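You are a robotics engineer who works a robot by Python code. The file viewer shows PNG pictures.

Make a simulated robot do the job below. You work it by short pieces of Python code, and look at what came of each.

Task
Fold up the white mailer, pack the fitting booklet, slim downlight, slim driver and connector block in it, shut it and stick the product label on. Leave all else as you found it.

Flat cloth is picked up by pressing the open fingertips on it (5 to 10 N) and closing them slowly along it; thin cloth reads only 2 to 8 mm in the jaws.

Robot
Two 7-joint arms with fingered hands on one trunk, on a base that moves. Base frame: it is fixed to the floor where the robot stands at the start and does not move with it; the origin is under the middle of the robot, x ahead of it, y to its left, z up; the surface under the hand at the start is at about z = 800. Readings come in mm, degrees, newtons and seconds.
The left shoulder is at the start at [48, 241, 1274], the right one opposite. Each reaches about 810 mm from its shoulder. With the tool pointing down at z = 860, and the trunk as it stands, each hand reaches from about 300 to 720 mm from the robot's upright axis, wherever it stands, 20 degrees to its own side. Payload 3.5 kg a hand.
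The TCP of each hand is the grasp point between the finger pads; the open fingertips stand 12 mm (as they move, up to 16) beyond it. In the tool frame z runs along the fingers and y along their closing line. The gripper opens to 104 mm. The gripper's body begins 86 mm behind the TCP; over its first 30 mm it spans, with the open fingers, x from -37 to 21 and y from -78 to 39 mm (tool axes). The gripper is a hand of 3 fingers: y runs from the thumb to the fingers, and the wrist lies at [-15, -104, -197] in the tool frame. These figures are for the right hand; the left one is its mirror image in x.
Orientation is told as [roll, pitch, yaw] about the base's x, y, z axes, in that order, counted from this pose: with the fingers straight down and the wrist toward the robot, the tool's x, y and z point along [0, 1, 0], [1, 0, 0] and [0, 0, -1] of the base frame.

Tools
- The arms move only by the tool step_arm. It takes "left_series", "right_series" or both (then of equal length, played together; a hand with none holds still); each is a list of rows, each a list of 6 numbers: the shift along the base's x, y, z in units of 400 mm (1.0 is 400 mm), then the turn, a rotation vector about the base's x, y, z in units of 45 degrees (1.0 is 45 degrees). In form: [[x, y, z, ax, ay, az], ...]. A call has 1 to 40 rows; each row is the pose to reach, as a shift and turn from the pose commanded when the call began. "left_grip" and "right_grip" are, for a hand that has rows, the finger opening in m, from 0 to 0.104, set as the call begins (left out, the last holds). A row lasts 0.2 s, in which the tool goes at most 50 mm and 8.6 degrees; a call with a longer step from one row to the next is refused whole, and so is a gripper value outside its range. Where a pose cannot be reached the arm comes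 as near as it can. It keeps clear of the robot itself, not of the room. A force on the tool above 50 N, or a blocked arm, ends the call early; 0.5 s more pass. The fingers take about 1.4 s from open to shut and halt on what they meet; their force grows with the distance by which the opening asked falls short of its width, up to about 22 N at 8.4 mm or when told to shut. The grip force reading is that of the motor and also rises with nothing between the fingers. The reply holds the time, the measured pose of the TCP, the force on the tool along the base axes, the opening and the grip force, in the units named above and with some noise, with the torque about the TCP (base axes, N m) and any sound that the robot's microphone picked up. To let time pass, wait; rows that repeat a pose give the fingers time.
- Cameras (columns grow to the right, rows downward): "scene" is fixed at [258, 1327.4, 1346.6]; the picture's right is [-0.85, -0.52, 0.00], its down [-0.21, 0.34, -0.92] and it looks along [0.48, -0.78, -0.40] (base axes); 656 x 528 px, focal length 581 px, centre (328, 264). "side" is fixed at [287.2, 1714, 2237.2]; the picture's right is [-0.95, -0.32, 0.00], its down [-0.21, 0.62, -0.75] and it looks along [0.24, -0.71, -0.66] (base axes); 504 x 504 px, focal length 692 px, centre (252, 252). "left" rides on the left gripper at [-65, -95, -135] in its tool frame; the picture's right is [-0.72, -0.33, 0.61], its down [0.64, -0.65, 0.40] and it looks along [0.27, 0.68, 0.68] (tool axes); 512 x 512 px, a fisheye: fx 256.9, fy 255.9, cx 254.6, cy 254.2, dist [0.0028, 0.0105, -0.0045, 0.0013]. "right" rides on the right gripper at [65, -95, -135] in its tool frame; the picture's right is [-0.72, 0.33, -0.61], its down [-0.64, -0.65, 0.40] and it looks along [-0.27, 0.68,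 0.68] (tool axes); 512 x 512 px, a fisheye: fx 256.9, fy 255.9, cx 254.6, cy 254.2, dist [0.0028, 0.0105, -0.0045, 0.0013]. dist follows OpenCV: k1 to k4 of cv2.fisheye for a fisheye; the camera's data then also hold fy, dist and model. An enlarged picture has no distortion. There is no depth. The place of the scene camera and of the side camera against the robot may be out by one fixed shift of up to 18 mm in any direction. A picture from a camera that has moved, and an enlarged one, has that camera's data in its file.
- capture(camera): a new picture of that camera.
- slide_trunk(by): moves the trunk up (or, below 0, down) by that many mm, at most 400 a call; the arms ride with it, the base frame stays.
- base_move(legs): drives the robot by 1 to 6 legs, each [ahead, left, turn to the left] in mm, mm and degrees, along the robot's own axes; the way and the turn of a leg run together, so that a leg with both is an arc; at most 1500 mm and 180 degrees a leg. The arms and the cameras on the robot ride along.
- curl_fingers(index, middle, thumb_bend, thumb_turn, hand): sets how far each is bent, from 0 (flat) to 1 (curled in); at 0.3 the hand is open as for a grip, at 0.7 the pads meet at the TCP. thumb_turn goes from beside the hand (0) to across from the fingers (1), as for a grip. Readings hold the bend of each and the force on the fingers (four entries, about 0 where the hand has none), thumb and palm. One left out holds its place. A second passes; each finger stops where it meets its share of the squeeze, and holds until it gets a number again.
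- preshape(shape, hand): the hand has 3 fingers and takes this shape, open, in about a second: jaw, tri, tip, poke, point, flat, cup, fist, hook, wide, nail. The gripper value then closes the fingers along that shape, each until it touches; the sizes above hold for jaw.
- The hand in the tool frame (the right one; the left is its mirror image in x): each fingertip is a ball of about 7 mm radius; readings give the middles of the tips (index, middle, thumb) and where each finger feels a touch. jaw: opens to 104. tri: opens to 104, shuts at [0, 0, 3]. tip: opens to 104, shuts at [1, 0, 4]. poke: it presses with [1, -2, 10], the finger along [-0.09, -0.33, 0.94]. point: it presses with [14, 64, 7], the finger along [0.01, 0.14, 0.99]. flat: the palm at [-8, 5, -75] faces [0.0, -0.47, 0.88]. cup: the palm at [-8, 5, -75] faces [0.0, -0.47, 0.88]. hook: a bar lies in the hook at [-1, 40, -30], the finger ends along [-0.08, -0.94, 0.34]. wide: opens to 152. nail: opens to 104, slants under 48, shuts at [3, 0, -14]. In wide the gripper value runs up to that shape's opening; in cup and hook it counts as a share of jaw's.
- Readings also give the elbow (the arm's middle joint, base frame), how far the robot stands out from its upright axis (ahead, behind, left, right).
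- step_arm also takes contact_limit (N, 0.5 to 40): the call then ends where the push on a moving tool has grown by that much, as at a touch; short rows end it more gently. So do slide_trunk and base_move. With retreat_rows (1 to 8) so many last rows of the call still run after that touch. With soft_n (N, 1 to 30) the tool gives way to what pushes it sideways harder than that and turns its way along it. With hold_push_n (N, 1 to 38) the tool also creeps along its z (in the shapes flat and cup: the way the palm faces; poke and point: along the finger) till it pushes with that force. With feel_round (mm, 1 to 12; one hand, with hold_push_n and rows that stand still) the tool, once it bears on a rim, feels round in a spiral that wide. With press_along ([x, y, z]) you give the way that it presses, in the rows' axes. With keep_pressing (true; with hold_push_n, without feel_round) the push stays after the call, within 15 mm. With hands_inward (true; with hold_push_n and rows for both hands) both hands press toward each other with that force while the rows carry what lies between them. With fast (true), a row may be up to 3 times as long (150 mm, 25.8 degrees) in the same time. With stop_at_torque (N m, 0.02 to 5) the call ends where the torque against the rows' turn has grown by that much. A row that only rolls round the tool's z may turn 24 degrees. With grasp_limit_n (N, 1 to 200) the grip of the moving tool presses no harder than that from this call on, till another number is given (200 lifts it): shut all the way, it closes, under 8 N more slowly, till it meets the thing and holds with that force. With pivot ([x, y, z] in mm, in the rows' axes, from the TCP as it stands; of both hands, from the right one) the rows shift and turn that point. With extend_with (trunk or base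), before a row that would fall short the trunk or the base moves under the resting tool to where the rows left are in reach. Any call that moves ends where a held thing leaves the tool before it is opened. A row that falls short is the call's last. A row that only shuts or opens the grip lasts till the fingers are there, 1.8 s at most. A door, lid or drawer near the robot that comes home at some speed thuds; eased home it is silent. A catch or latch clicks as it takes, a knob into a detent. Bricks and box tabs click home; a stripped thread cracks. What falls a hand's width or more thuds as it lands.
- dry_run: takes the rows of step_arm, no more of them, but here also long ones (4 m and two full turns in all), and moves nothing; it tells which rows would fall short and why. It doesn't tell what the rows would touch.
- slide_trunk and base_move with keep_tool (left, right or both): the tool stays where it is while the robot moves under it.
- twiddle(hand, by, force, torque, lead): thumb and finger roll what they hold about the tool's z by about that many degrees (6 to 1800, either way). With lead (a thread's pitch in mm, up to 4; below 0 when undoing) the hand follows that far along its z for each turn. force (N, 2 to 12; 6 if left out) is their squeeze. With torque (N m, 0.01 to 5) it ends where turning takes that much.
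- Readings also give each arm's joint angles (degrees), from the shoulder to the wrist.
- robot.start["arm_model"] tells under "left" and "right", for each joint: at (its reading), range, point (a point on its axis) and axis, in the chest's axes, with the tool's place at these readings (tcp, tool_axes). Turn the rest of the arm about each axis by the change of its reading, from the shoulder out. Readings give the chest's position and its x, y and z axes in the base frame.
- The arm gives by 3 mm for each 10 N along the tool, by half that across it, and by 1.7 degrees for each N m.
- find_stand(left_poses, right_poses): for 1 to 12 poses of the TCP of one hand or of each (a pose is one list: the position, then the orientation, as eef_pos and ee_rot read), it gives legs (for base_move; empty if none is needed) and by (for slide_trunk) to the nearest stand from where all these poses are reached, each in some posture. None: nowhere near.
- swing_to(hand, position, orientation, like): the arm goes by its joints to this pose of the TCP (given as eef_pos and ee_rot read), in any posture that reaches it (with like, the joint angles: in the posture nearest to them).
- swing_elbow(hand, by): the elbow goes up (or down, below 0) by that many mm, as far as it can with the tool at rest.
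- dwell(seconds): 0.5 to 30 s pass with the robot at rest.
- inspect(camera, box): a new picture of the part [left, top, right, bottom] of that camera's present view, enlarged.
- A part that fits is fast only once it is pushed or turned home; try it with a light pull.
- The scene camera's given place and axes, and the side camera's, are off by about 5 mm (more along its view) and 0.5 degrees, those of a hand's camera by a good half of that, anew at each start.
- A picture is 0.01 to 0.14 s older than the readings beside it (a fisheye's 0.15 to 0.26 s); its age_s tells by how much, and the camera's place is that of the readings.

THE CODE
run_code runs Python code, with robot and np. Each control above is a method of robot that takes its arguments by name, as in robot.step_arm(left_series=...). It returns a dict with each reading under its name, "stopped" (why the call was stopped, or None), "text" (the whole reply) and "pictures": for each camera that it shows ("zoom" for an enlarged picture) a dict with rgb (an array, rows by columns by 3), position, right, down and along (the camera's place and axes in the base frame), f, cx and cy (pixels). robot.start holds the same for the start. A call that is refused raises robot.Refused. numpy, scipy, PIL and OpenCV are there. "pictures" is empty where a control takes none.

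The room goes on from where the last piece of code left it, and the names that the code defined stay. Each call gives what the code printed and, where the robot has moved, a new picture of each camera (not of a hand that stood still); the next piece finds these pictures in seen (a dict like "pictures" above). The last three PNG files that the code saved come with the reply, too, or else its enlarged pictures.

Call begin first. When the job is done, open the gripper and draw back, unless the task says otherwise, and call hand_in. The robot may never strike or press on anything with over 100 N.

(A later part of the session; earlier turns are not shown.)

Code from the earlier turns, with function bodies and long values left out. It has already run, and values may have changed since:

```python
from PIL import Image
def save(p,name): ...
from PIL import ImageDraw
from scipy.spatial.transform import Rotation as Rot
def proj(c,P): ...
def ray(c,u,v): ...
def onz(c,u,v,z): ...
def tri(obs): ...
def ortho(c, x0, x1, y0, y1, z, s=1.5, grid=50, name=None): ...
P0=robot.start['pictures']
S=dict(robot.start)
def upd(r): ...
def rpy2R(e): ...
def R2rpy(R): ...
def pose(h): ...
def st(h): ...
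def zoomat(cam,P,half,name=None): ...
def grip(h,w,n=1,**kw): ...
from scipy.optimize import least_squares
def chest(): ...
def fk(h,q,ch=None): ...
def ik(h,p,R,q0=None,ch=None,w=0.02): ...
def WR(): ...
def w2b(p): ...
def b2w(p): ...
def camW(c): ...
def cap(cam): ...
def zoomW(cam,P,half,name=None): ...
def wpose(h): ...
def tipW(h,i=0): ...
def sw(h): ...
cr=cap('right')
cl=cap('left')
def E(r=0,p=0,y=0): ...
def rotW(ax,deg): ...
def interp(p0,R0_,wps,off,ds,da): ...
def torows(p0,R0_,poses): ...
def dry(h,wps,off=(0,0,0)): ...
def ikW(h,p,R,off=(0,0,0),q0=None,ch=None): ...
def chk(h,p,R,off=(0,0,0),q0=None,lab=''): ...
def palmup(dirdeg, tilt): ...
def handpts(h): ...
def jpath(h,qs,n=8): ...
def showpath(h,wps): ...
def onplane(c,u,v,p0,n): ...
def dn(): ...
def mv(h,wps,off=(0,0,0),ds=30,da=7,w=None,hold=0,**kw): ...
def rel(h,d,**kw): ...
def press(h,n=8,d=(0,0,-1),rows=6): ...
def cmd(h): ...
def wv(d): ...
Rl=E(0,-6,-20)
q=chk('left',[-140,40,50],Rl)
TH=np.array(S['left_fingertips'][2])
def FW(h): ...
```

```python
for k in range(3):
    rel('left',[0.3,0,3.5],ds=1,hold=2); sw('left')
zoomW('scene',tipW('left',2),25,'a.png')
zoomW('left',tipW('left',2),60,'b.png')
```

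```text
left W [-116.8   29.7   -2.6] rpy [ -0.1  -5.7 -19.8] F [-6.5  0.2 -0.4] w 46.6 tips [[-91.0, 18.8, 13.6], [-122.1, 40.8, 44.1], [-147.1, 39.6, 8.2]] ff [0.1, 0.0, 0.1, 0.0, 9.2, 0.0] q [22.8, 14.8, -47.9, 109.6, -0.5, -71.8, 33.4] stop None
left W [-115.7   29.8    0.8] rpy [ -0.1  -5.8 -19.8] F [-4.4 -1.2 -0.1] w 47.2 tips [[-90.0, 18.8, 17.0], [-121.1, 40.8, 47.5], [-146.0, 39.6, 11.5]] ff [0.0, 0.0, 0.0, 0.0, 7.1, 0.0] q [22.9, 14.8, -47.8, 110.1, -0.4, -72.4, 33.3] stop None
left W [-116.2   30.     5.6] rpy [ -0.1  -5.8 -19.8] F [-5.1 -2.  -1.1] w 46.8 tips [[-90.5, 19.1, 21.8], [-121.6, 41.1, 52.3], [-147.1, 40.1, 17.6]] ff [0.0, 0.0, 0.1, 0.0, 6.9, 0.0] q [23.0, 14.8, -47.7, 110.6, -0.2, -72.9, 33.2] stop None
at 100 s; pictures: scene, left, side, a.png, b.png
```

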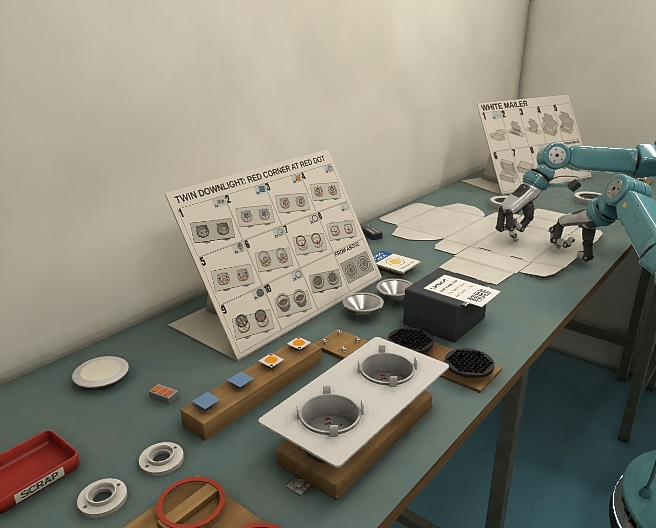

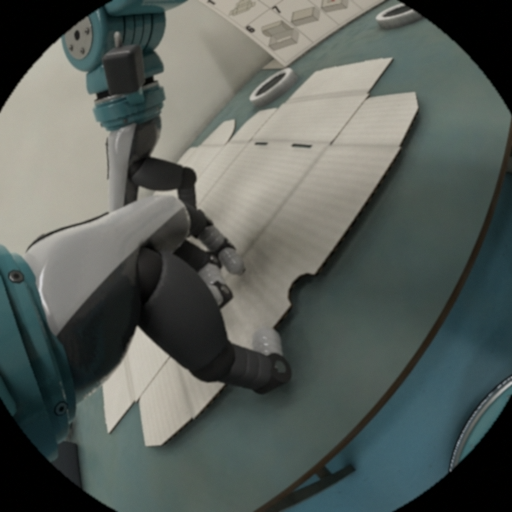

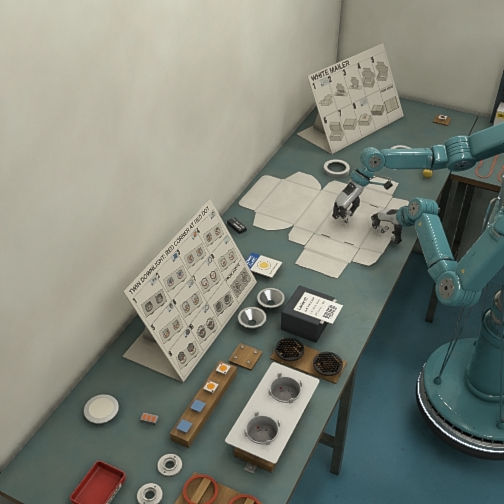

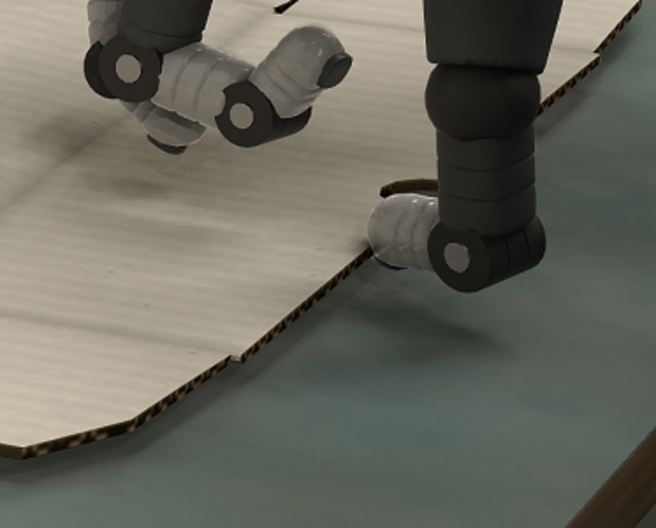

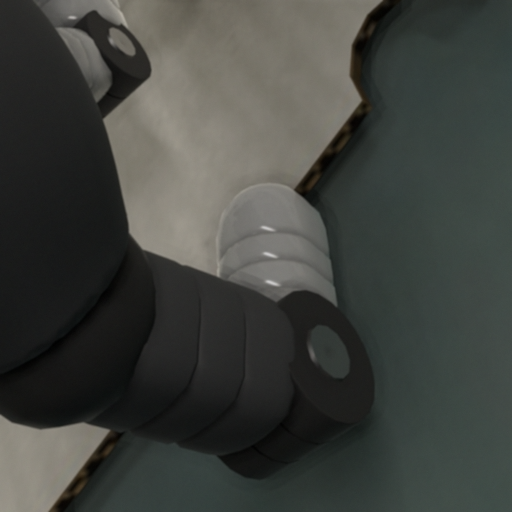

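```python
def arcstep(h,H,ax,dth,off,follow=1.0,dr=0.0,n=3,hold=2,**kw):
    p,R=cmd(h); off=np.asarray(off,float); H=np.asarray(H,float); ax=np.asarray(ax,float)/np.linalg.norm(ax)
    t=p+R@off; v=t-H; va=ax*(v@ax); vr=v-va; r=np.linalg.norm(vr); wps=[]
    for i in range(1,n+1):
        Q=rotW(ax,dth*i/n)
        wps.append((H+va+Q@vr*(r+dr*i/n)/r, rotW(ax,dth*follow*i/n)@R))
    return mv(h,wps,off=off,hold=hold,da=8,**kw)
def arcinfo(h,H,ax,i,off=None):
    ax=np.asarray(ax,float)/np.linalg.norm(ax); t=tipW(h,i); v=t-H; vr=v-ax*(v@ax); r=np.linalg.norm(vr); er=vr/r; et=np.cross(ax,er); F=FW(h)
    print('tip',t.round(1),'r %.1f'%r,'elev %.0f'%np.degrees(np.arcsin(er[2])),'Fr %.1f Ft %.1f Fa %.1f'%(F@er,F@et,F@ax),'ff',S[h+'_finger forces'])
    return F@er,F@et
Hf=np.array([-72,0,2.]); AX=[0,1,0]
EDGE=TH+np.array([0,2,6.])
fr,_=arcinfo('left',Hf,AX,2)
for k in range(6):
    arcstep('left',Hf,AX,6,EDGE,follow=0.7,dr=float(np.clip((fr-5)*0.35,-1.2,1.2)))
    fr,_=arcinfo('left',Hf,AX,2)
    if fr<1.5: break
sw('left'); sw('right')
zoomW('scene',[-110,40,30],40,'a.png')
```

```text
tip [-147.1   40.1   17.6] r 76.7 elev 12 Fr 4.8 Ft -2.1 Fa -2.0 ff [0.0, 0.0, 0.1, 0.0, 6.9, 0.0]
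tip [-144.9   39.3   22.8] r 75.8 elev 16 Fr 3.8 Ft -2.8 Fa -1.0 ff [0.1, 0.0, 0.0, 0.0, 8.1, 0.0]
tip [-142.5   40.9   29.7] r 75.7 elev 21 Fr 3.5 Ft -3.8 Fa 0.1 ff [0.0, 0.0, 0.0, 0.0, 9.1, 0.0]
tip [-138.8   39.1   37.1] r 75.4 elev 28 Fr 4.4 Ft -3.9 Fa 0.9 ff [0.0, 0.1, 0.0, 0.1, 9.5, 0.0]
tip [-133.7   40.2   43.4] r 74.3 elev 34 Fr 4.0 Ft -4.8 Fa -0.7 ff [0.1, 0.0, 0.0, 0.0, 9.6, 0.0]
tip [-130.1   40.2   49.3] r 74.9 elev 39 Fr 5.4 Ft -5.7 Fa -0.2 ff [0.0, 0.1, 0.0, 0.0, 11.0, 0.0]
tip [-125.8   39.5   53.3] r 74.3 elev 44 Fr 4.0 Ft -4.2 Fa 0.3 ff [0.0, 0.0, 0.0, 0.0, 9.6, 0.0]
left W [-102.6   29.    30.6] rpy [ -8.7  18.  -20.9] F [-5.8  0.3 -0.3] w 47.3 tips [[-72.4, 17.9, 34.2], [-87.5, 39.9, 75.2], [-125.8, 39.5, 53.3]] ff [0.0, 0.0, 0.0, 0.0, 9.6, 0.0] q [42.9, 11.9, -46.4, 94.9, 31.8, -90.0, 32.9] stop None
right W [25.3 20.9 10.1] rpy [-0.1 -0.1 60.4] F [ 3.4 -0.8 13. ] w 0.2 tips [[17.3, 14.9, 11.2], [30.8, 12.1, 56.5], [18.2, 21.6, 51.7]] ff [12.8, 0.1, 0.1, 0.0, 0.0, 0.1] q [55.5, -1.5, -40.7, 51.9, 47.4, -60.3, -32.9] stop None
at 107 s; pictures: scene, left, side, a.png
```

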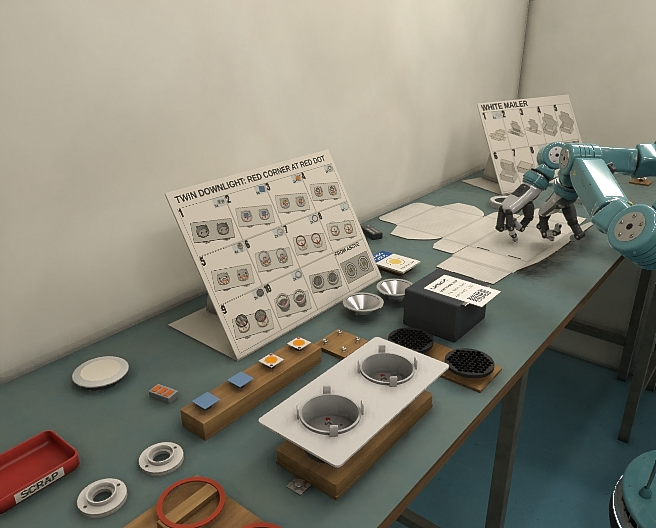

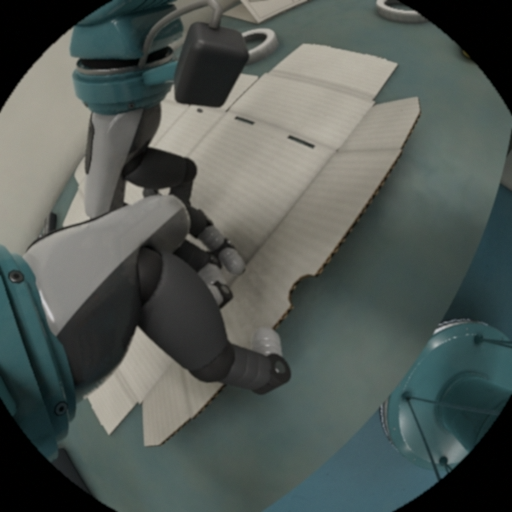

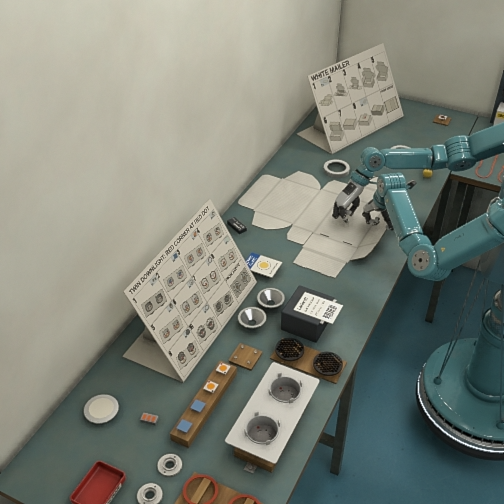

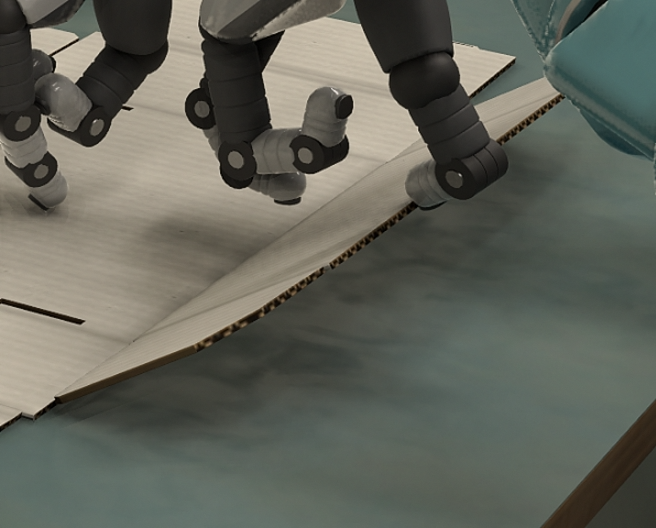

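```python
arcstep('left',Hf,AX,-8,EDGE,follow=0.7,n=4); arcinfo('left',Hf,AX,2)
arcstep('left',Hf,AX,-6,EDGE,follow=0.7,n=4); arcinfo('left',Hf,AX,2)
rel('left',[-22,0,6],ds=3,hold=2); sw('left')
z=zoomW('scene',[-110,60,30],40,'a.png')
```

```text
tip [-129.6   40.8   48.2] r 73.9 elev 39 Fr 4.2 Ft -2.1 Fa 2.9 ff [0.0, 0.1, 0.0, 0.0, 8.8, 0.1]
tip [-134.7   40.    41.2] r 73.9 elev 32 Fr 2.5 Ft -0.8 Fa 2.4 ff [0.0, 0.0, 0.1, 0.1, 6.9, 0.0]
left W [-129.4   30.2   29. ] rpy [ -5.1   8.8 -19.8] F [0.5 0.3 0.1] w 46.7 tips [[-100.3, 19.2, 37.7], [-122.3, 41.1, 75.5], [-156.1, 40.3, 48.2]] ff [0.1, 0.0, 0.1, 0.0, 0.0, 0.0] q [35.8, 16.2, -49.9, 108.7, 20.8, -87.4, 37.9] stop None
at 112 s; pictures: scene, left, side, a.png
```

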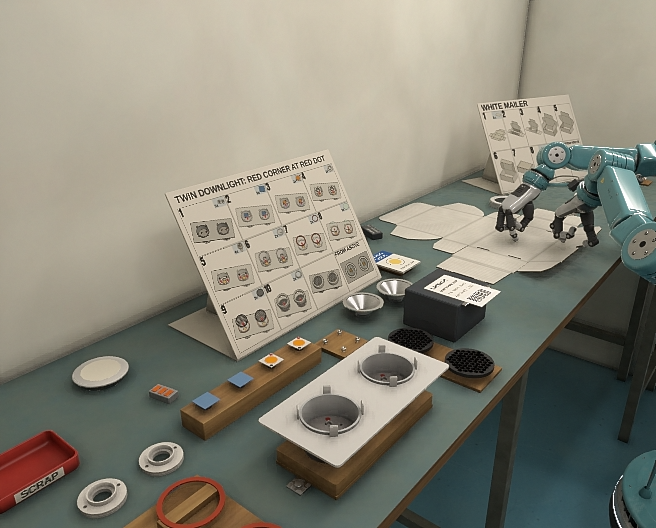

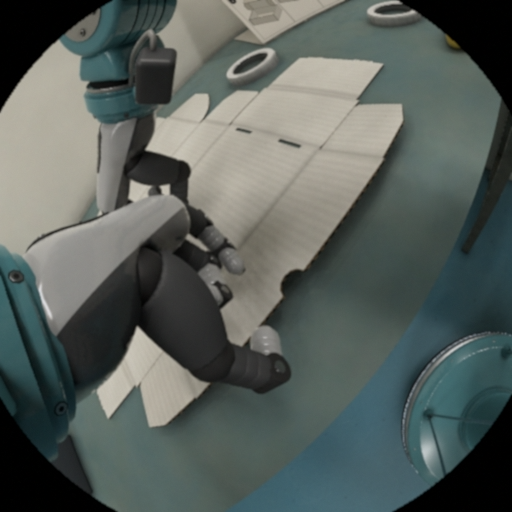

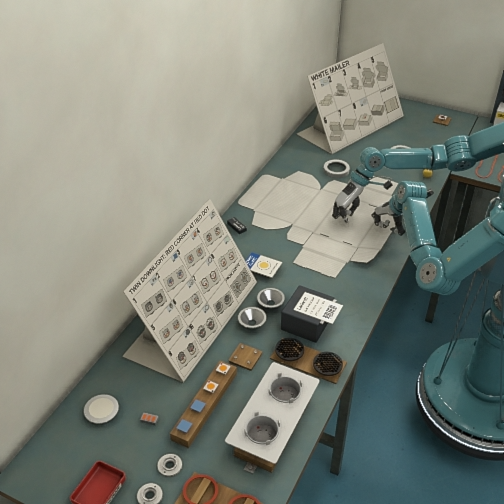

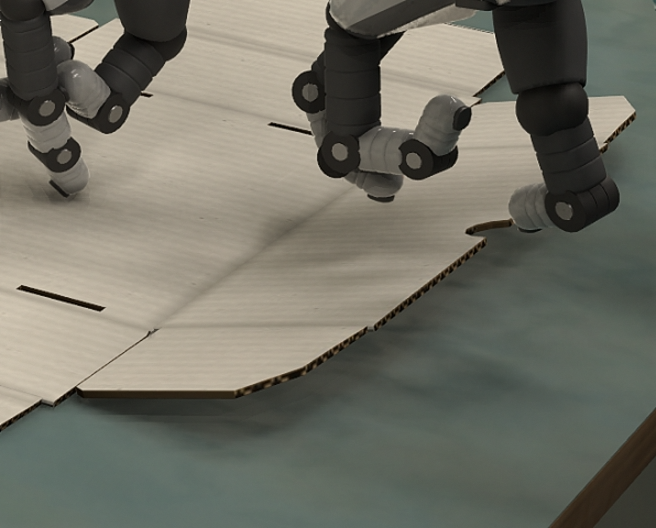

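```python
from scipy.ndimage import map_coordinates, gaussian_filter
CAL={k:np.zeros(6) for k in('left','right','scene','side')}
def corr(c,v):
    d=dict(c); A=np.stack([c['right'],c['down'],c['along']],1)
    d['position']=c['position']+A@v[:3]; A=A@Rot.from_rotvec(np.radians(v[3:])).as_matrix()
    d['right'],d['down'],d['along']=A.T; return d
def pix(c,P):
    uv=proj(c,P); return uv-(0.5 if c.get('model')!='fisheye' else 0.0)
IM=[('right',camW(P0['right'])),('left',camW(P0['left'])),('scene',camW(P0['scene'])),('side',camW(P0['side'])),('right',cr),('left',cl)]
names=['fe','ye','yi','xi1','xi2','yd','yt','xt','xd1','xd2','xe1','xe2']
d0=np.array([154,186,277,73.5,70.5,174,102,373,271,293,152,149.])
def segs(d):
    fe,ye,yi,xi1,xi2,yd,yt,xt,xd1,xd2,xe1,xe2=d; L=[]
    for s in(1,-1):
        L+=[((-fe,20*s),(-fe,105*s),(-1,0)),((-130,ye*s),(-88,ye*s),(0,s)),((88,ye*s),(130,ye*s),(0,s)),((-18,yi*s),(18,yi*s),(0,s)),
            ((-xi1,205*s),(-xi2,270*s),(-1,0)),((xi1,205*s),(xi2,270*s),(1,0)),((228,yd*s),(264,yd*s),(0,s)),((310,yt*s),(348,yt*s),(0,s)),((xt,5*s),(xt,75*s),(1,0)),
            ((xd1+2,168*s),(xd2-2,113*s),(0.95,0.3*s)),((-xe1,122*s),(-xe2,156*s),(-1,0))]
    P=[];N=[]
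    for a,b,n in L:
        for t in np.linspace(0,1,6): P.append([*(np.array(a)*(1-t)+np.array(b)*t),3.]); N.append([*n,0.])
    return np.array(P),np.array(N)
def unpack(x): return x[:3],x[3:15],{k:x[15+6*i:21+6*i] for i,k in enumerate(CAL)}
def place(P,ps): return P@rotW([0,0,1],ps[2]).T+[ps[0],ps[1],0]
x=np.r_[0,0,0,d0,np.zeros(24)]
for it,rng in enumerate([8,6,3,2,1.5]):
    ps,d,cal=unpack(x); P,N=segs(d); obs=[]
    for k,c in IM:
        cc=corr(c,cal[k]); g=gaussian_filter(c['rgb'][...,0].astype(float),0.5)
        uv=pix(cc,place(P,ps)); n=pix(cc,place(P+N,ps))-uv
        T=pix(cc,place(P+np.cross(N,[0,0,1]),ps))-uv; T/=np.linalg.norm(T,axis=1)[:,None]; nn=np.stack([T[:,1],-T[:,0]],1); nn*=np.sign((nn*n).sum(1))[:,None]
        s=np.arange(-rng,rng+.01,0.25); o=[]
        for i in range(len(P)):
            if not(8<uv[i,0]<g.shape[1]-8 and 8<uv[i,1]<g.shape[0]-8): continue
            f=lambda t:map_coordinates(g,(uv[i][::-1][:,None]+nn[i][::-1][:,None]*t),order=1)
            gr=f(s-.6)-f(s+.6); j=gr.argmax(); a,b=f(np.array([s[j]-2.5,s[j]+3.5]))
            if gr[j]>25 and 0<j<len(s)-1 and a>140 and 45<b<125: o.append((i,*(uv[i]+nn[i]*s[j]),*nn[i]))
        obs.append(np.array(o))
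    def res(x):
        ps,d,cal=unpack(x); P,_=segs(d); r=[]
        for (k,c),o in zip(IM,obs):
            uv=pix(corr(c,cal[k]),place(P[o[:,0].astype(int)],ps)); r.append(((uv-o[:,1:3])*o[:,3:5]).sum(1)/0.5)
        for k in cal: r.append(cal[k]/(np.array([3,3,3,.3,.3,.3]) if k in('left','right') else np.array([11,11,12,.5,.5,.5]))*2)
        r.append((d-d0)/6)
        return np.concatenate(r)
    sol=least_squares(res,x,loss='soft_l1'); x=sol.x
    print([len(o) for o in obs],np.median(abs(sol.fun)).round(2))
ps,d,cal=unpack(x); print(ps.round(2)); print(dict(zip(names,d.round(1)))); print({k:v.round(2).tolist() for k,v in cal.items()})
ortho(corr(cr,cal['right']),-170,390,-20,300,3,2.6,50,'a.png')
ortho(corr(cr,cal['right']),-170,200,-300,20,3,3,50,'b.png')
```

```text
[95, 95, 112, 126, 98, 104] 0.39
[93, 96, 123, 127, 99, 104] 0.43
[93, 96, 124, 126, 99, 104] 0.45
[94, 96, 124, 126, 99, 104] 0.47
[93, 96, 124, 126, 99, 104] 0.48
[-0.32  2.09  0.13]
{'fe': np.float64(153.7), 'ye': np.float64(186.1), 'yi': np.float64(276.9), 'xi1': np.float64(73.3), 'xi2': np.float64(70.9), 'yd': np.float64(174.6), 'yt': np.float64(101.6), 'xt': np.float64(374.2), 'xd1': np.float64(272.1), 'xd2': np.float64(295.6), 'xe1': np.float64(151.4), 'xe2': np.float64(149.0)}
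{'left': [0.57, -1.15, 6.77, -0.1, 0.05, 0.23], 'right': [-0.51, -0.07, -0.3, 0.04, 0.14, -0.07], 'scene': [-4.23, 7.41, -3.57, -0.07, -0.45, 0.13], 'side': [-1.33, 0.09, 2.7, 0.02, -0.15, -0.11]}
at 112 s; pictures: a.png, b.png
```

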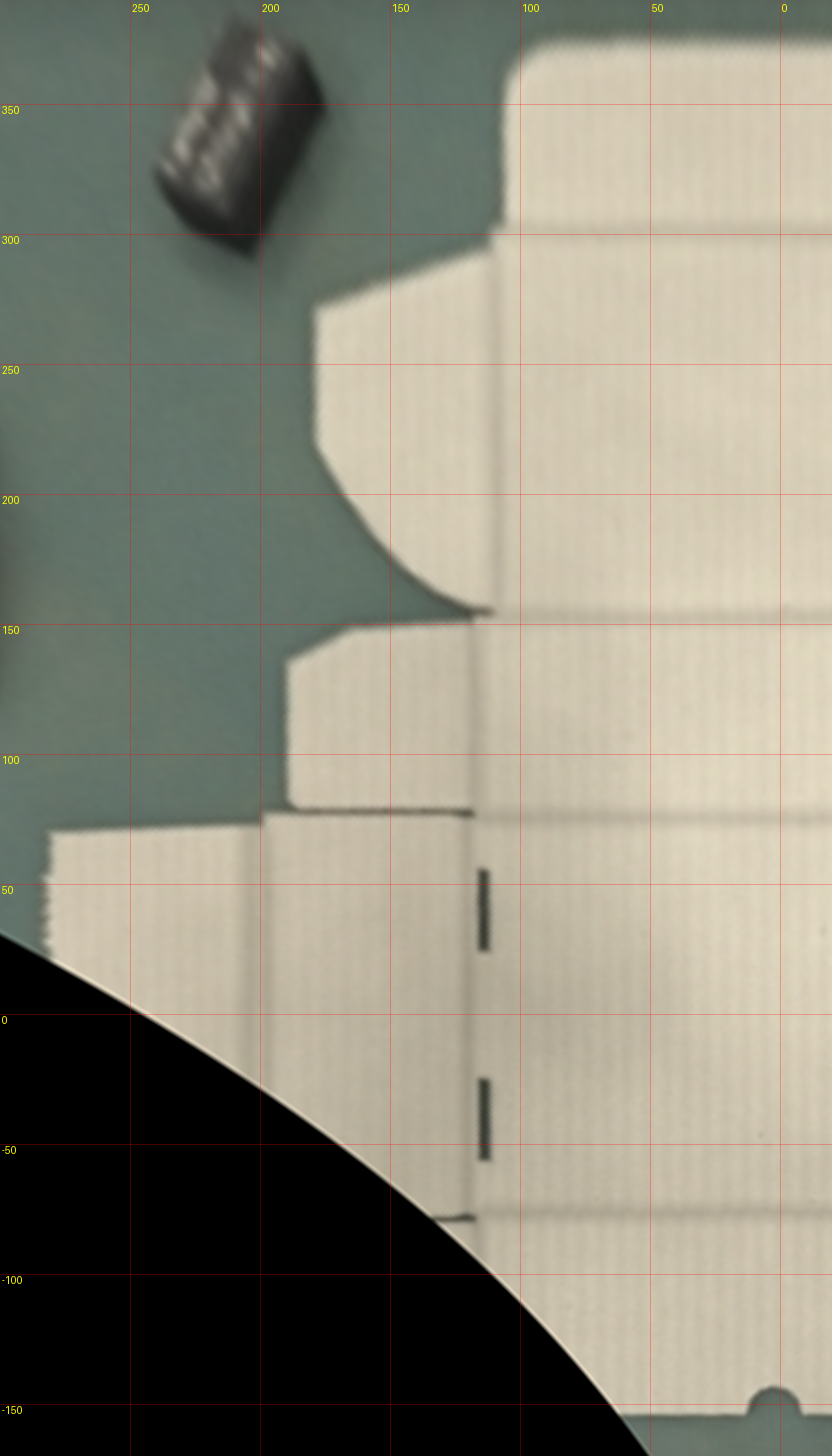

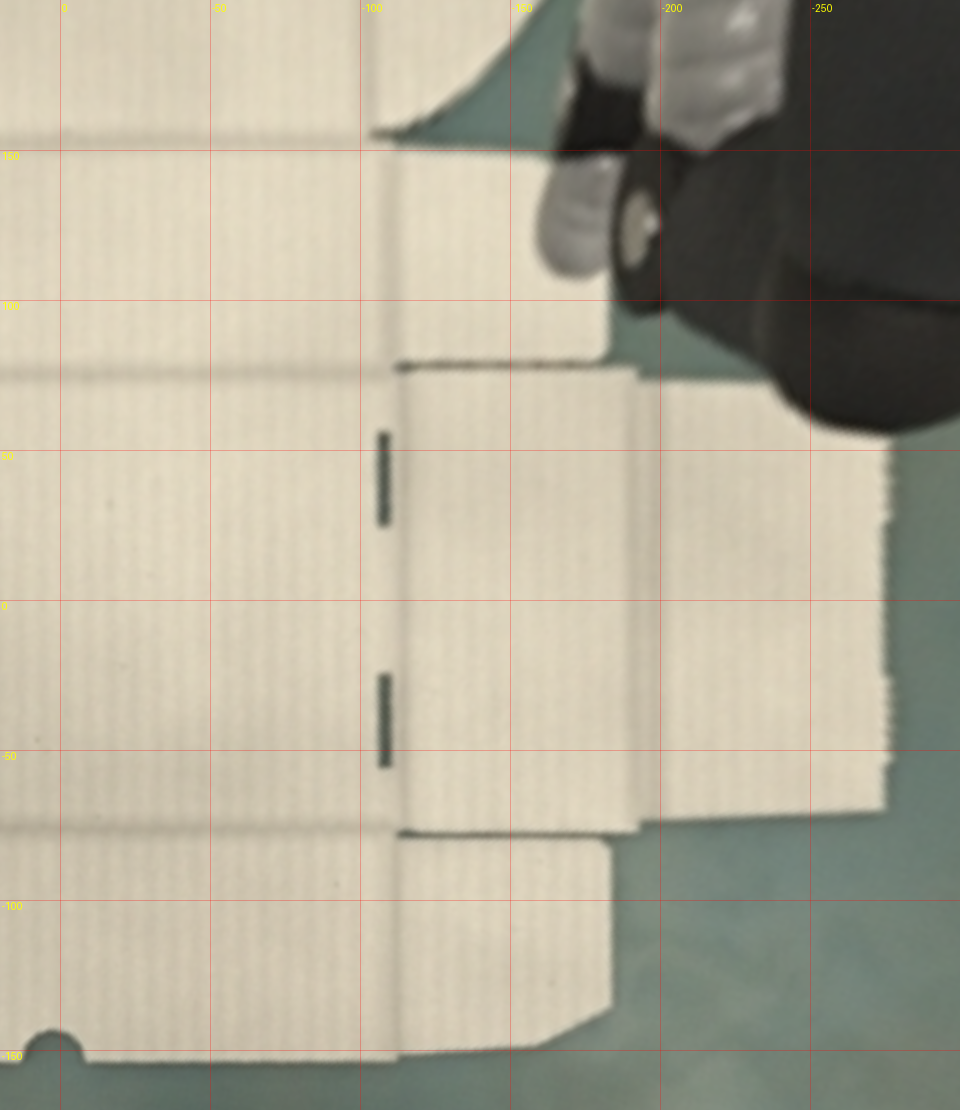

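```python
CAL={k:v.copy() for k,v in cal.items()}
def cap(cam): 
    c=corr(camW(robot.capture(camera=cam)['pictures'][cam]),CAL[cam]); c['cam']=cam; return c
FIX={k:corr(camW(P0[k]),CAL[k]) for k in('scene','side')}
def zoomW(cam,P,half,name=None):
    c=cap(cam) if cam in('left','right') else FIX[cam]
    u,v=proj(c,P); H,W=c['rgb'].shape[:2]; hx=half*W/H
    u=np.clip(u,hx,W-hx); v=np.clip(v,half,H-half)
    z=robot.inspect(camera=cam,box=[int(u-hx),int(v-half),int(u+hx),int(v+half)])['pictures']['zoom']
    if name: save(z,name)
    z=corr(camW(z),CAL[cam]); z['cam']=cam; return z
M=dict(x=3.,y=0.,yaw=-1.,F=17.,B=0.,eFL=0.,eFR=0.,eBL=0.,eBR=0.,SL=0.,SR=0.,aL=0.,aR=0.,bL=0.,bR=0.,L=0.,DL=0.,DR=0.,T=0.)
def hinge(p,ax,deg):
    T=np.eye(4); T[:3,:3]=rotW(ax,deg); p=np.array([p[0],p[1],1.5]); T[:3,3]=p-T[:3,:3]@p; return T
def frames(m):
    T=np.eye(4); T[:3,:3]=rotW([0,0,1],m['yaw']); T[:2,3]=m['x'],m['y']; f={'floor':T}
    f['F']=T@hinge((-75.8,0),[0,1,0],m['F']); f['B']=T@hinge((75.8,0),[0,-1,0],m['B'])
    f['L']=f['B']@hinge((154,0),[0,-1,0],m['L']); f['T']=f['L']@hinge((301,0),[0,-1,0],m['T'])
    for n,s in(('L',1),('R',-1)):
        f['eF'+n]=f['F']@hinge((0,114*s),[s,0,0],m['eF'+n]); f['eB'+n]=f['B']@hinge((0,114*s),[s,0,0],m['eB'+n])
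        f['S'+n]=T@hinge((0,117*s),[s,0,0],m['S'+n]); f['a'+n]=f['S'+n]@hinge((0,194.5*s),[s,0,0],m['a'+n]); f['b'+n]=f['a'+n]@hinge((0,201*s),[s,0,0],m['b'+n])
        f['D'+n]=f['L']@hinge((0,106*s),[s,0,0],m['D'+n])
    return f
POLY={'floor':[(-75.8,117),(75.8,117),(75.8,-117),(-75.8,-117)],'F':[(-75.8,114),(-154,114),(-154,11),(-146,8),(-143,0),(-146,-8),(-154,-11),(-154,-114),(-75.8,-114)],
 'B':[(75.8,114),(154,114),(154,-114),(75.8,-114)],'L':[(154,106),(301,106),(301,-106),(154,-106)],
 'T':[(301,101.6),(355,101.6),(368,96),(374,84),(374,-84),(368,-96),(355,-101.6),(301,-101.6)]}
for n,s in(('L',1),('R',-1)):
    for e,g in(('eF',-1),('eB',1)): POLY[e+n]=[(g*a,s*b) for a,b in[(79,114),(79,186),(136,186),(149,162),(151.5,114)]]
    POLY['S'+n]=[(77.3,117*s),(77.3,194.5*s),(-77.3,194.5*s),(-77.3,117*s)]
    POLY['a'+n]=[(73.5,194.5*s),(73.5,201*s),(-73.5,201*s),(-73.5,194.5*s)]
    POLY['b'+n]=[(a,b*s) for a,b in[(73.5,201),(70.7,277),(55,277),(55,279.5),(26,279.5),(26,277),(-26,277),(-26,279.5),(-55,279.5),(-55,277),(-70.7,277),(-73.5,201)]]
    POLY['D'+n]=[(a,b*s) for a,b in[(156,106),(157,118),(168,139),(190,157),(220,174.6),(272,174.6),(296,106)]]
def pp(panel,X,Y,z=1.5,m=None): return (frames(m or M)[panel]@np.array([X,Y,z,1.]))[:3]
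def overlay(c,name=None,m=None,sc=1,only=None):
    f=frames(m or M); im=Image.fromarray(c['rgb']); im=im.resize((int(im.width*sc),int(im.height*sc)),Image.BICUBIC); d=ImageDraw.Draw(im,'RGBA')
    for k,pl in POLY.items():
        if only and k not in only: continue
        Q=np.array([(*q,1.5,1) for q in pl+pl[:1]]); Q=(Q@f[k].T)[:,:3]
        Q=np.concatenate([np.linspace(a,b,8) for a,b in zip(Q[:-1],Q[1:])]); uv=(pix(c,Q)+.5)*sc
        ok=((Q-c['position'])@c['along']>5)
        for i in range(len(uv)-1):
            if ok[i] and ok[i+1]: d.line([tuple(uv[i]),tuple(uv[i+1])],fill=(255,0,0,170))
    if name: im.save(name)
    return im
def fitM(obs,keys,apply=True,prior=0.02):
    # obs: (cam,panel,X,Y,z,u,v)
    x0=np.array([M[k] for k in keys])
    def res(x):
        m=dict(M); m.update(zip(keys,x)); r=[]
        for c,pn,X,Y,z,u,v in obs:
            P=pp(pn,X,Y,z,m); dd=ray(c,u,v); w=P-c['position']; r.append(w-dd*(w@dd))
        return np.r_[np.concatenate(r),prior*(x-x0)]
    s=least_squares(res,x0); print(dict(zip(keys,s.x.round(1).tolist())),'res',np.linalg.norm(s.fun[:3*len(obs)].reshape(-1,3),axis=1).round(1))
    if apply: M.update(zip(keys,s.x))
def look(P=(0,0,40),hs=75,hd=70,ov=True,hands=()):
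    global ZS,ZD,ZH
    ZS=zoomW('scene',P,hs); ZD=zoomW('side',P,hd)
    a=overlay(ZS) if ov else Image.fromarray(ZS['rgb']); b=overlay(ZD) if ov else Image.fromarray(ZD['rgb'])
    a.save('a.png'); b.save('b.png'); ZH={}
    if hands:
        ims=[]
        for h in hands: ZH[h]=cap(h); ims.append(np.array(overlay(ZH[h],sc=1.5) if ov else Image.fromarray(ZH[h]['rgb']).resize((768,768),Image.BICUBIC)))
        save(np.hstack(ims),'c.png')
look(hands=('left','right'))
```

```text
at 112 s; pictures: a.png, b.png, c.png
```

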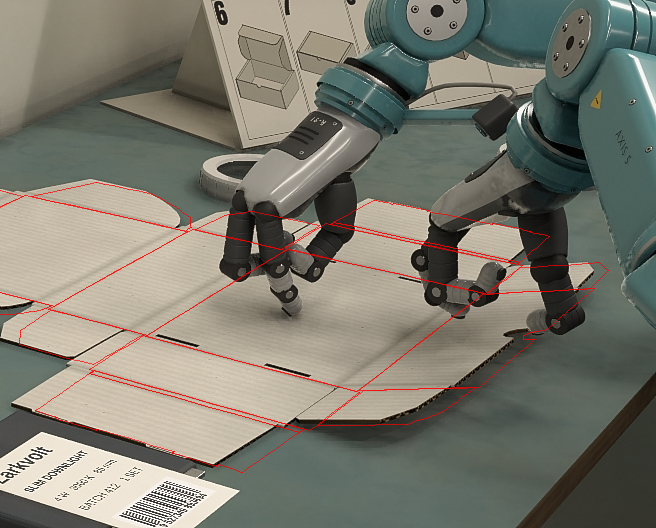

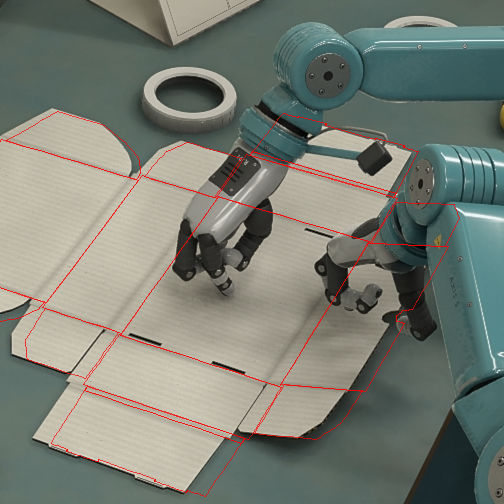

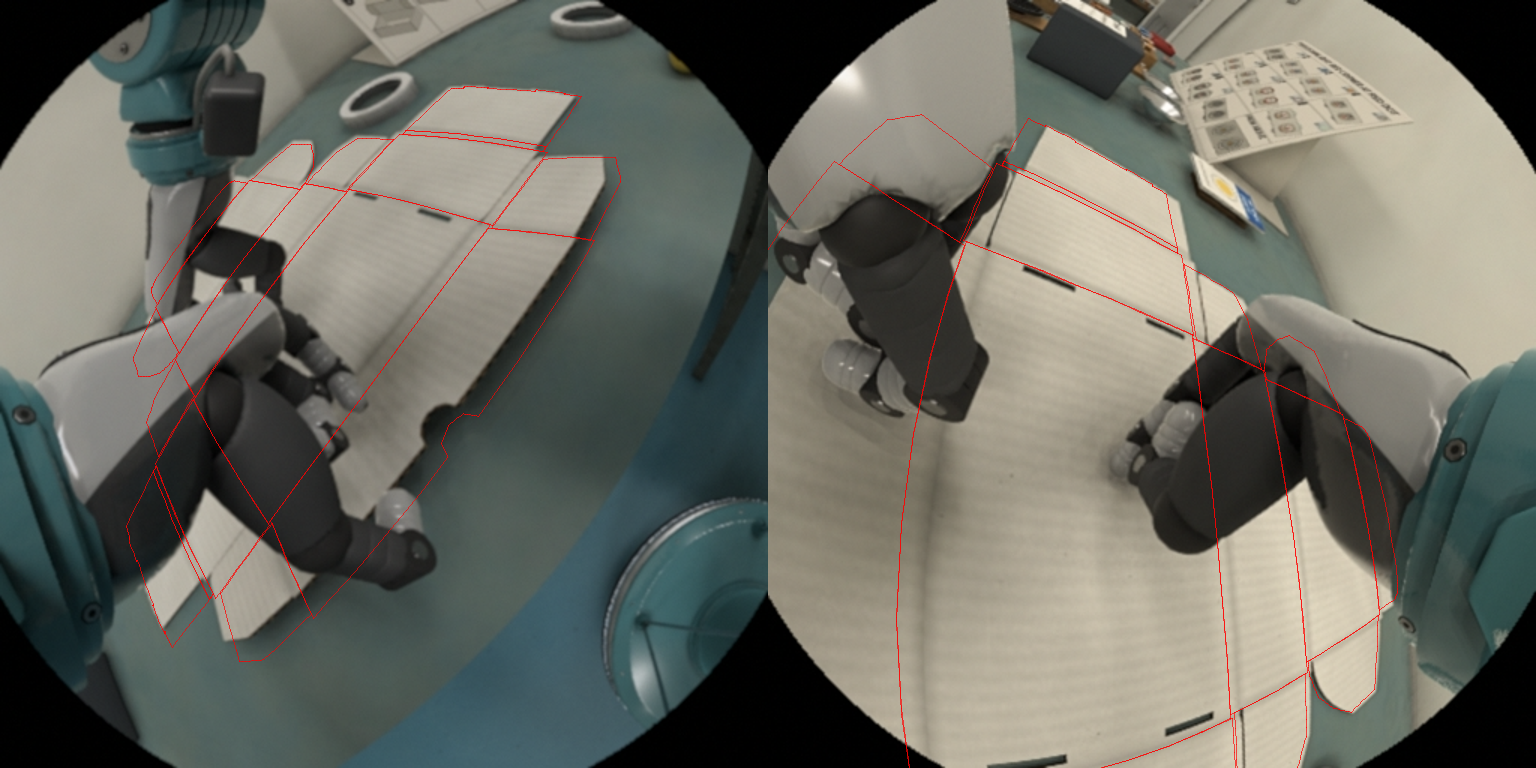

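```python
CUT={'F':[1,2,5,6],'T':[0,1,2,3,4,5,6]}
for n in'LR':
    CUT['eF'+n]=[0,1,2,3]; CUT['eB'+n]=[0,1,2,3]; CUT['S'+n]=[0,2]; CUT['b'+n]=[0,3,5,7,10]; CUT['D'+n]=[1,2,3,4,5]
def cutpts(panels):
    out=[]
    for k in panels:
        pl=np.array(POLY[k],float); cen=pl.mean(0)
        for i in CUT[k]:
            a,b=pl[i],pl[(i+1)%len(pl)]; L=np.linalg.norm(b-a); t=(b-a)/L; n=np.array([t[1],-t[0]]); n*=np.sign(n@((a+b)/2-cen))
            for s in np.linspace(0,1,int(L/9)+3)[1:-1]: out.append((k,a+(b-a)*s,n,t))
    return out
def autofit(cams,keys,panels=None,rngs=(12,8,4,3,2),quiet=False):
    cp=cutpts(panels or list(CUT))
    def pts(m,c,sg=None,dn=0,dt=0):
        f=frames(m); out=[]; sgs=[]
        for i,(k,p,n,t) in enumerate(cp):
            T=f[k]
            s=sg[i] if sg is not None else np.sign(T[:3,2]@(c['position']-(T@[*p,1.5,1])[:3])); sgs.append(s)
            out.append((T@[*(p+dn*n+dt*t),1.5+1.5*s,1])[:3])
        return np.array(out),sgs
    for rmm in rngs:
        O=[]
        for c in cams:
            g=gaussian_filter(c['rgb'][...,0].astype(float),0.8); P,sg=pts(M,c); uv=pix(c,P)
            n=pix(c,pts(M,c,sg,dn=1)[0])-uv; T=pix(c,pts(M,c,sg,dt=1)[0])-uv; T/=np.linalg.norm(T,axis=1)[:,None]+1e-9
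            nn=np.stack([T[:,1],-T[:,0]],1); nn*=np.sign((nn*n).sum(1))[:,None]; ppm=c['f']/np.linalg.norm(P-c['position'],axis=1); o=[]
            for i in range(len(P)):
                if not(5<uv[i,0]<g.shape[1]-5 and 5<uv[i,1]<g.shape[0]-5) or abs(n[i]@nn[i])<0.15*ppm[i]: continue
                s=np.arange(-rmm*ppm[i],rmm*ppm[i],0.25)
                f=lambda t:map_coordinates(g,(uv[i][::-1][:,None]+nn[i][::-1][:,None]*t),order=1,mode='nearest')
                gr=f(s-1)-f(s+1); j=gr.argmax(); q=np.clip(uv[i]+nn[i]*(s[j]-3),0,np.array(g.shape[::-1])-1).astype(int); col=c['rgb'][q[1],q[0]].astype(float)
                if gr[j]>14 and 0<j<len(s)-1 and col[0]>115 and col[0]>col[2]*1.08: o.append((i,*(uv[i]+nn[i]*s[j]),*nn[i],ppm[i]))
            O.append((np.array(o).reshape(-1,6),sg))
        x0=np.array([M[k] for k in keys])
        def res(x):
            m=dict(M); m.update(zip(keys,x)); r=[0.02*(x-x0)]
            for c,(o,sg) in zip(cams,O):
                if len(o): r.append(((pix(c,pts(m,c,sg)[0][o[:,0].astype(int)])-o[:,1:3])*o[:,3:5]).sum(1)/o[:,5])
            return np.concatenate(r)
        s=least_squares(res,x0,loss='cauchy',f_scale=max(0.7,rmm/5),max_nfev=15); M.update(zip(keys,s.x))
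    print({k:round(float(M[k]),1) for k in keys},[len(o) for o,_ in O],'med',np.median(abs(s.fun)).round(2))
M['x']=11
autofit([ZS,ZD,ZH['left'],ZH['right']],['x','y','yaw','F'])
look()
```

```text
{'x': 13.8, 'y': 4.0, 'yaw': -2.3, 'F': 16.5} [190, 183, 96, 52] med 0.32
at 112 s; pictures: a.png, b.png
```

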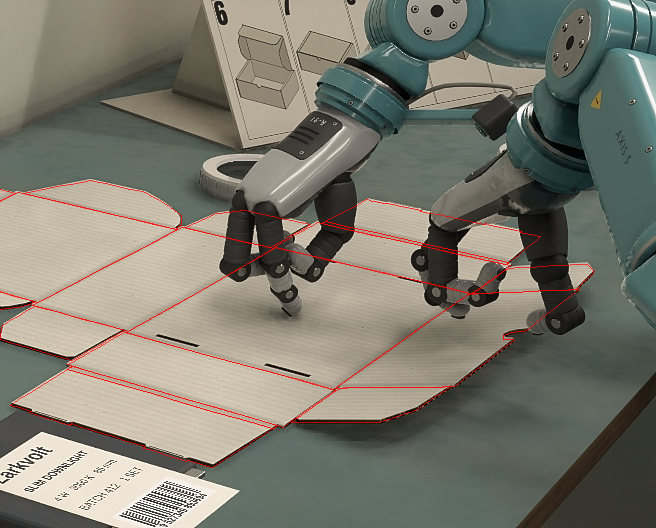

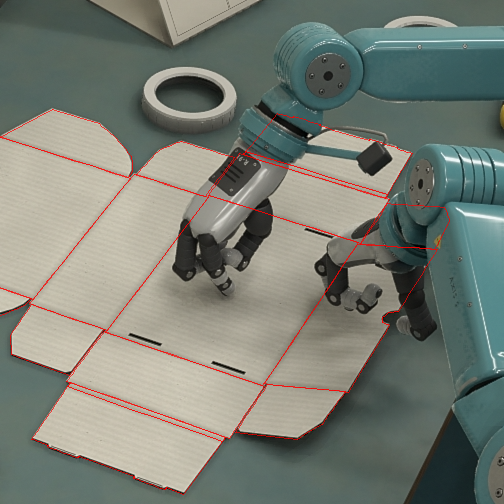

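```python
def shape(h,s,w=None):
    upd(robot.preshape(shape=s,hand=h))
    if w is not None: grip(h,w,3)
mv('left',[([-140,60,90],None),([-100,200,110],E(0,0,-20))])
rel('right',[0,0,30])
shape('right','jaw',75); print(S['right_fingertips'])
mv('right',[([10,0,30],E(0,0,50))])
mv('right',[([10,0,5],None)],ds=3,contact_limit=2); press('right',15); sw('right')
p,R=cmd('right')
mv('right',[(p+[-60,-3,0],rotW([0,0,1],2.3)@R)],ds=4,hold=2,hold_push_n=15,press_along=dn(),keep_pressing=True); sw('right')
M['x']-=60; M['y']-=3; M['yaw']+=2.3
look((-40,0,20),hands=('left','right'))
autofit([ZS,ZD,ZH['left'],ZH['right']],['x','y','yaw','F'])
look((-40,0,20))
```

```text
[[6.4, 44.1, 4.4], [-11.3, 43.8, 4.1], [-0.5, -45.1, 2.7]]
STOP: stopped in row 7 (right hand): the force on the tool changed by as much as was asked; the commanded pose now l
right W [ 9.8  2.2 13.7] rpy [-0.3 -0.7 49.9] F [-2.6 -2.3 17.2] w 73.7 tips [[33.4, 40.1, 9.8], [45.8, 27.8, 10.1], [-19.9, -33.1, 10.8]] ff [0.0, 9.6, 0.1, 0.0, 7.3, 0.0] q [48.6, 3.9, -40.6, 68.3, 37.6, -62.5, -15.4] stop None
right W [-47.2   0.5  15. ] rpy [-0.2 -0.5 52.3] F [ 4.7  0.6 16.1] w 71.8 tips [[-25.2, 39.4, 11.0], [-10.8, 29.5, 12.3], [-68.6, -35.7, 11.8]] ff [0.7, 1.8, 0.0, 0.1, 16.4, 0.0] q [40.5, 9.0, -42.1, 85.8, 35.0, -68.0, -10.3] stop None
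{'x': -50.8, 'y': 1.6, 'yaw': 0.3, 'F': 81.8} [36, 8, 22, 15] med 0.73
at 126 s; pictures: scene, right, left, side, c.png, a.png, b.png
```

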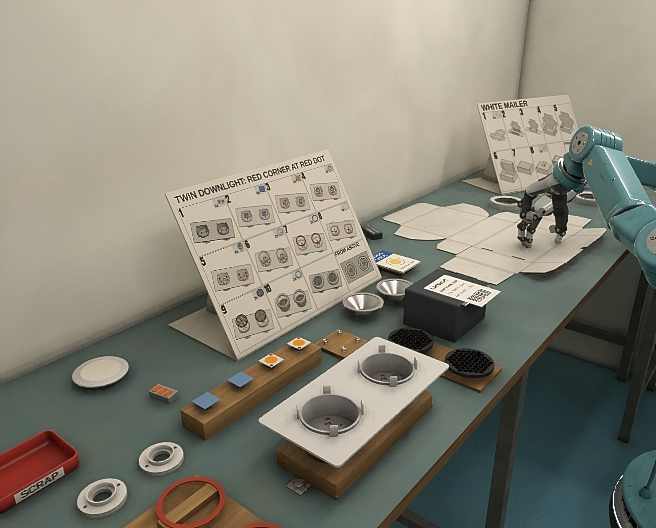

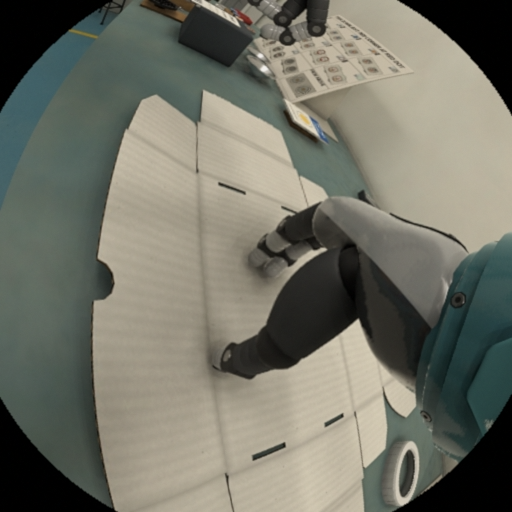

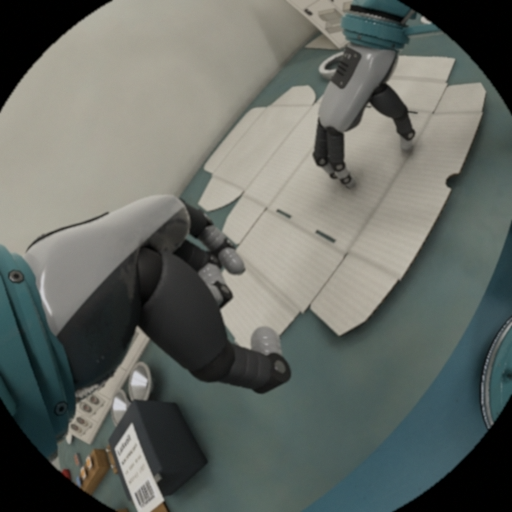

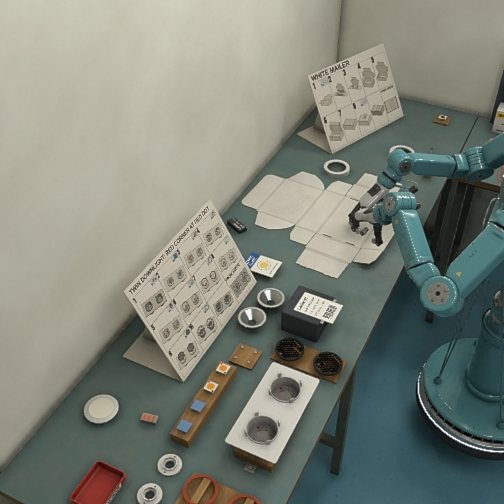

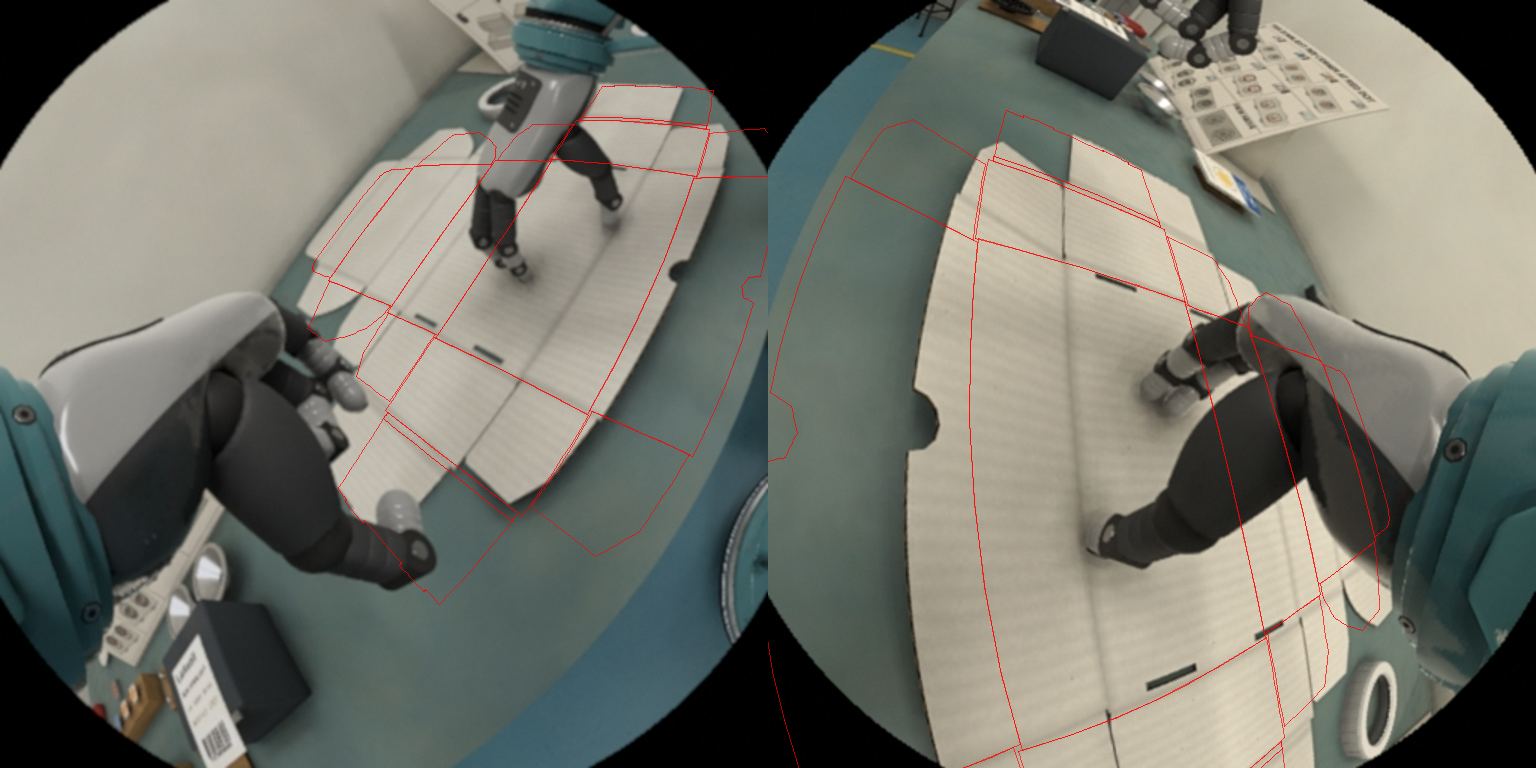

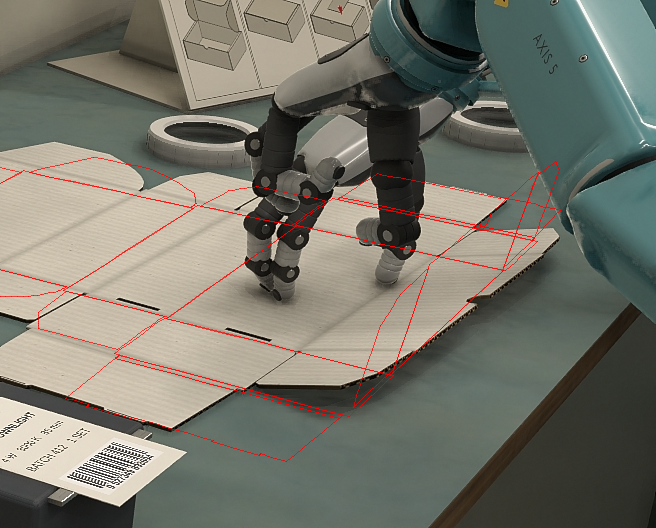

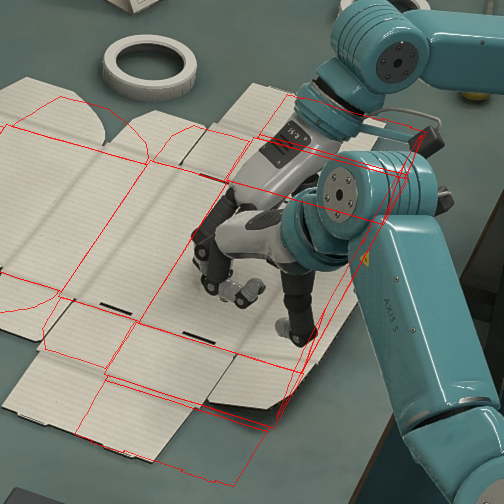

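```python
M.update(x=13.8,y=4,yaw=-2.3,F=16.5)
rel('right',[0,0,20]); grip('right',104,2)
mv('right',[([25,0,30],E(0,0,70))])
mv('right',[([25,0,5],None)],ds=3,contact_limit=2); press('right',10); sw('right')
p,R=cmd('right')
mv('right',[(p+[-20,-1,0],rotW([0,0,1],1)@R)],ds=3,hold=2,hold_push_n=10,press_along=dn(),keep_pressing=True); sw('right')
look((-10,0,20),hands=('left','right'))
M['x']-=8
autofit([ZS,ZD,ZH['left'],ZH['right']],['x','y','yaw'],rngs=(16,10,6,3,2))
look((-10,0,20))
```

```text
STOP: stopped in row 8 (right hand): the force on the tool changed by as much as was asked; the commanded pose now l
right W [24.5  2.1 13.8] rpy [-0.2 -1.1 70.5] F [-2.3 -2.   9.8] w 98.3 tips [[38.9, 59.2, 12.4], [54.7, 53.5, 10.1], [4.8, -53.9, 10.8]] ff [0.0, 9.1, 0.0, 0.0, 0.3, 0.0] q [58.8, 1.4, -42.9, 48.0, 59.9, -62.3, -47.7] stop None
right W [ 7.2  3.  11.6] rpy [-0.3 -1.3 71. ] F [4.  1.2 8.5] w 94.9 tips [[21.1, 60.2, 10.4], [38.1, 58.3, 9.6], [-13.7, -52.8, 8.9]] ff [0.0, 8.7, 0.0, 0.0, 0.9, 0.1] q [55.1, 4.2, -43.6, 56.9, 58.3, -63.5, -43.8] stop None
{'x': -1.8, 'y': 1.7, 'yaw': -3.6} [221, 167, 168, 95] med 0.59
at 142 s; pictures: scene, right, side, c.png, a.png, b.png
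```

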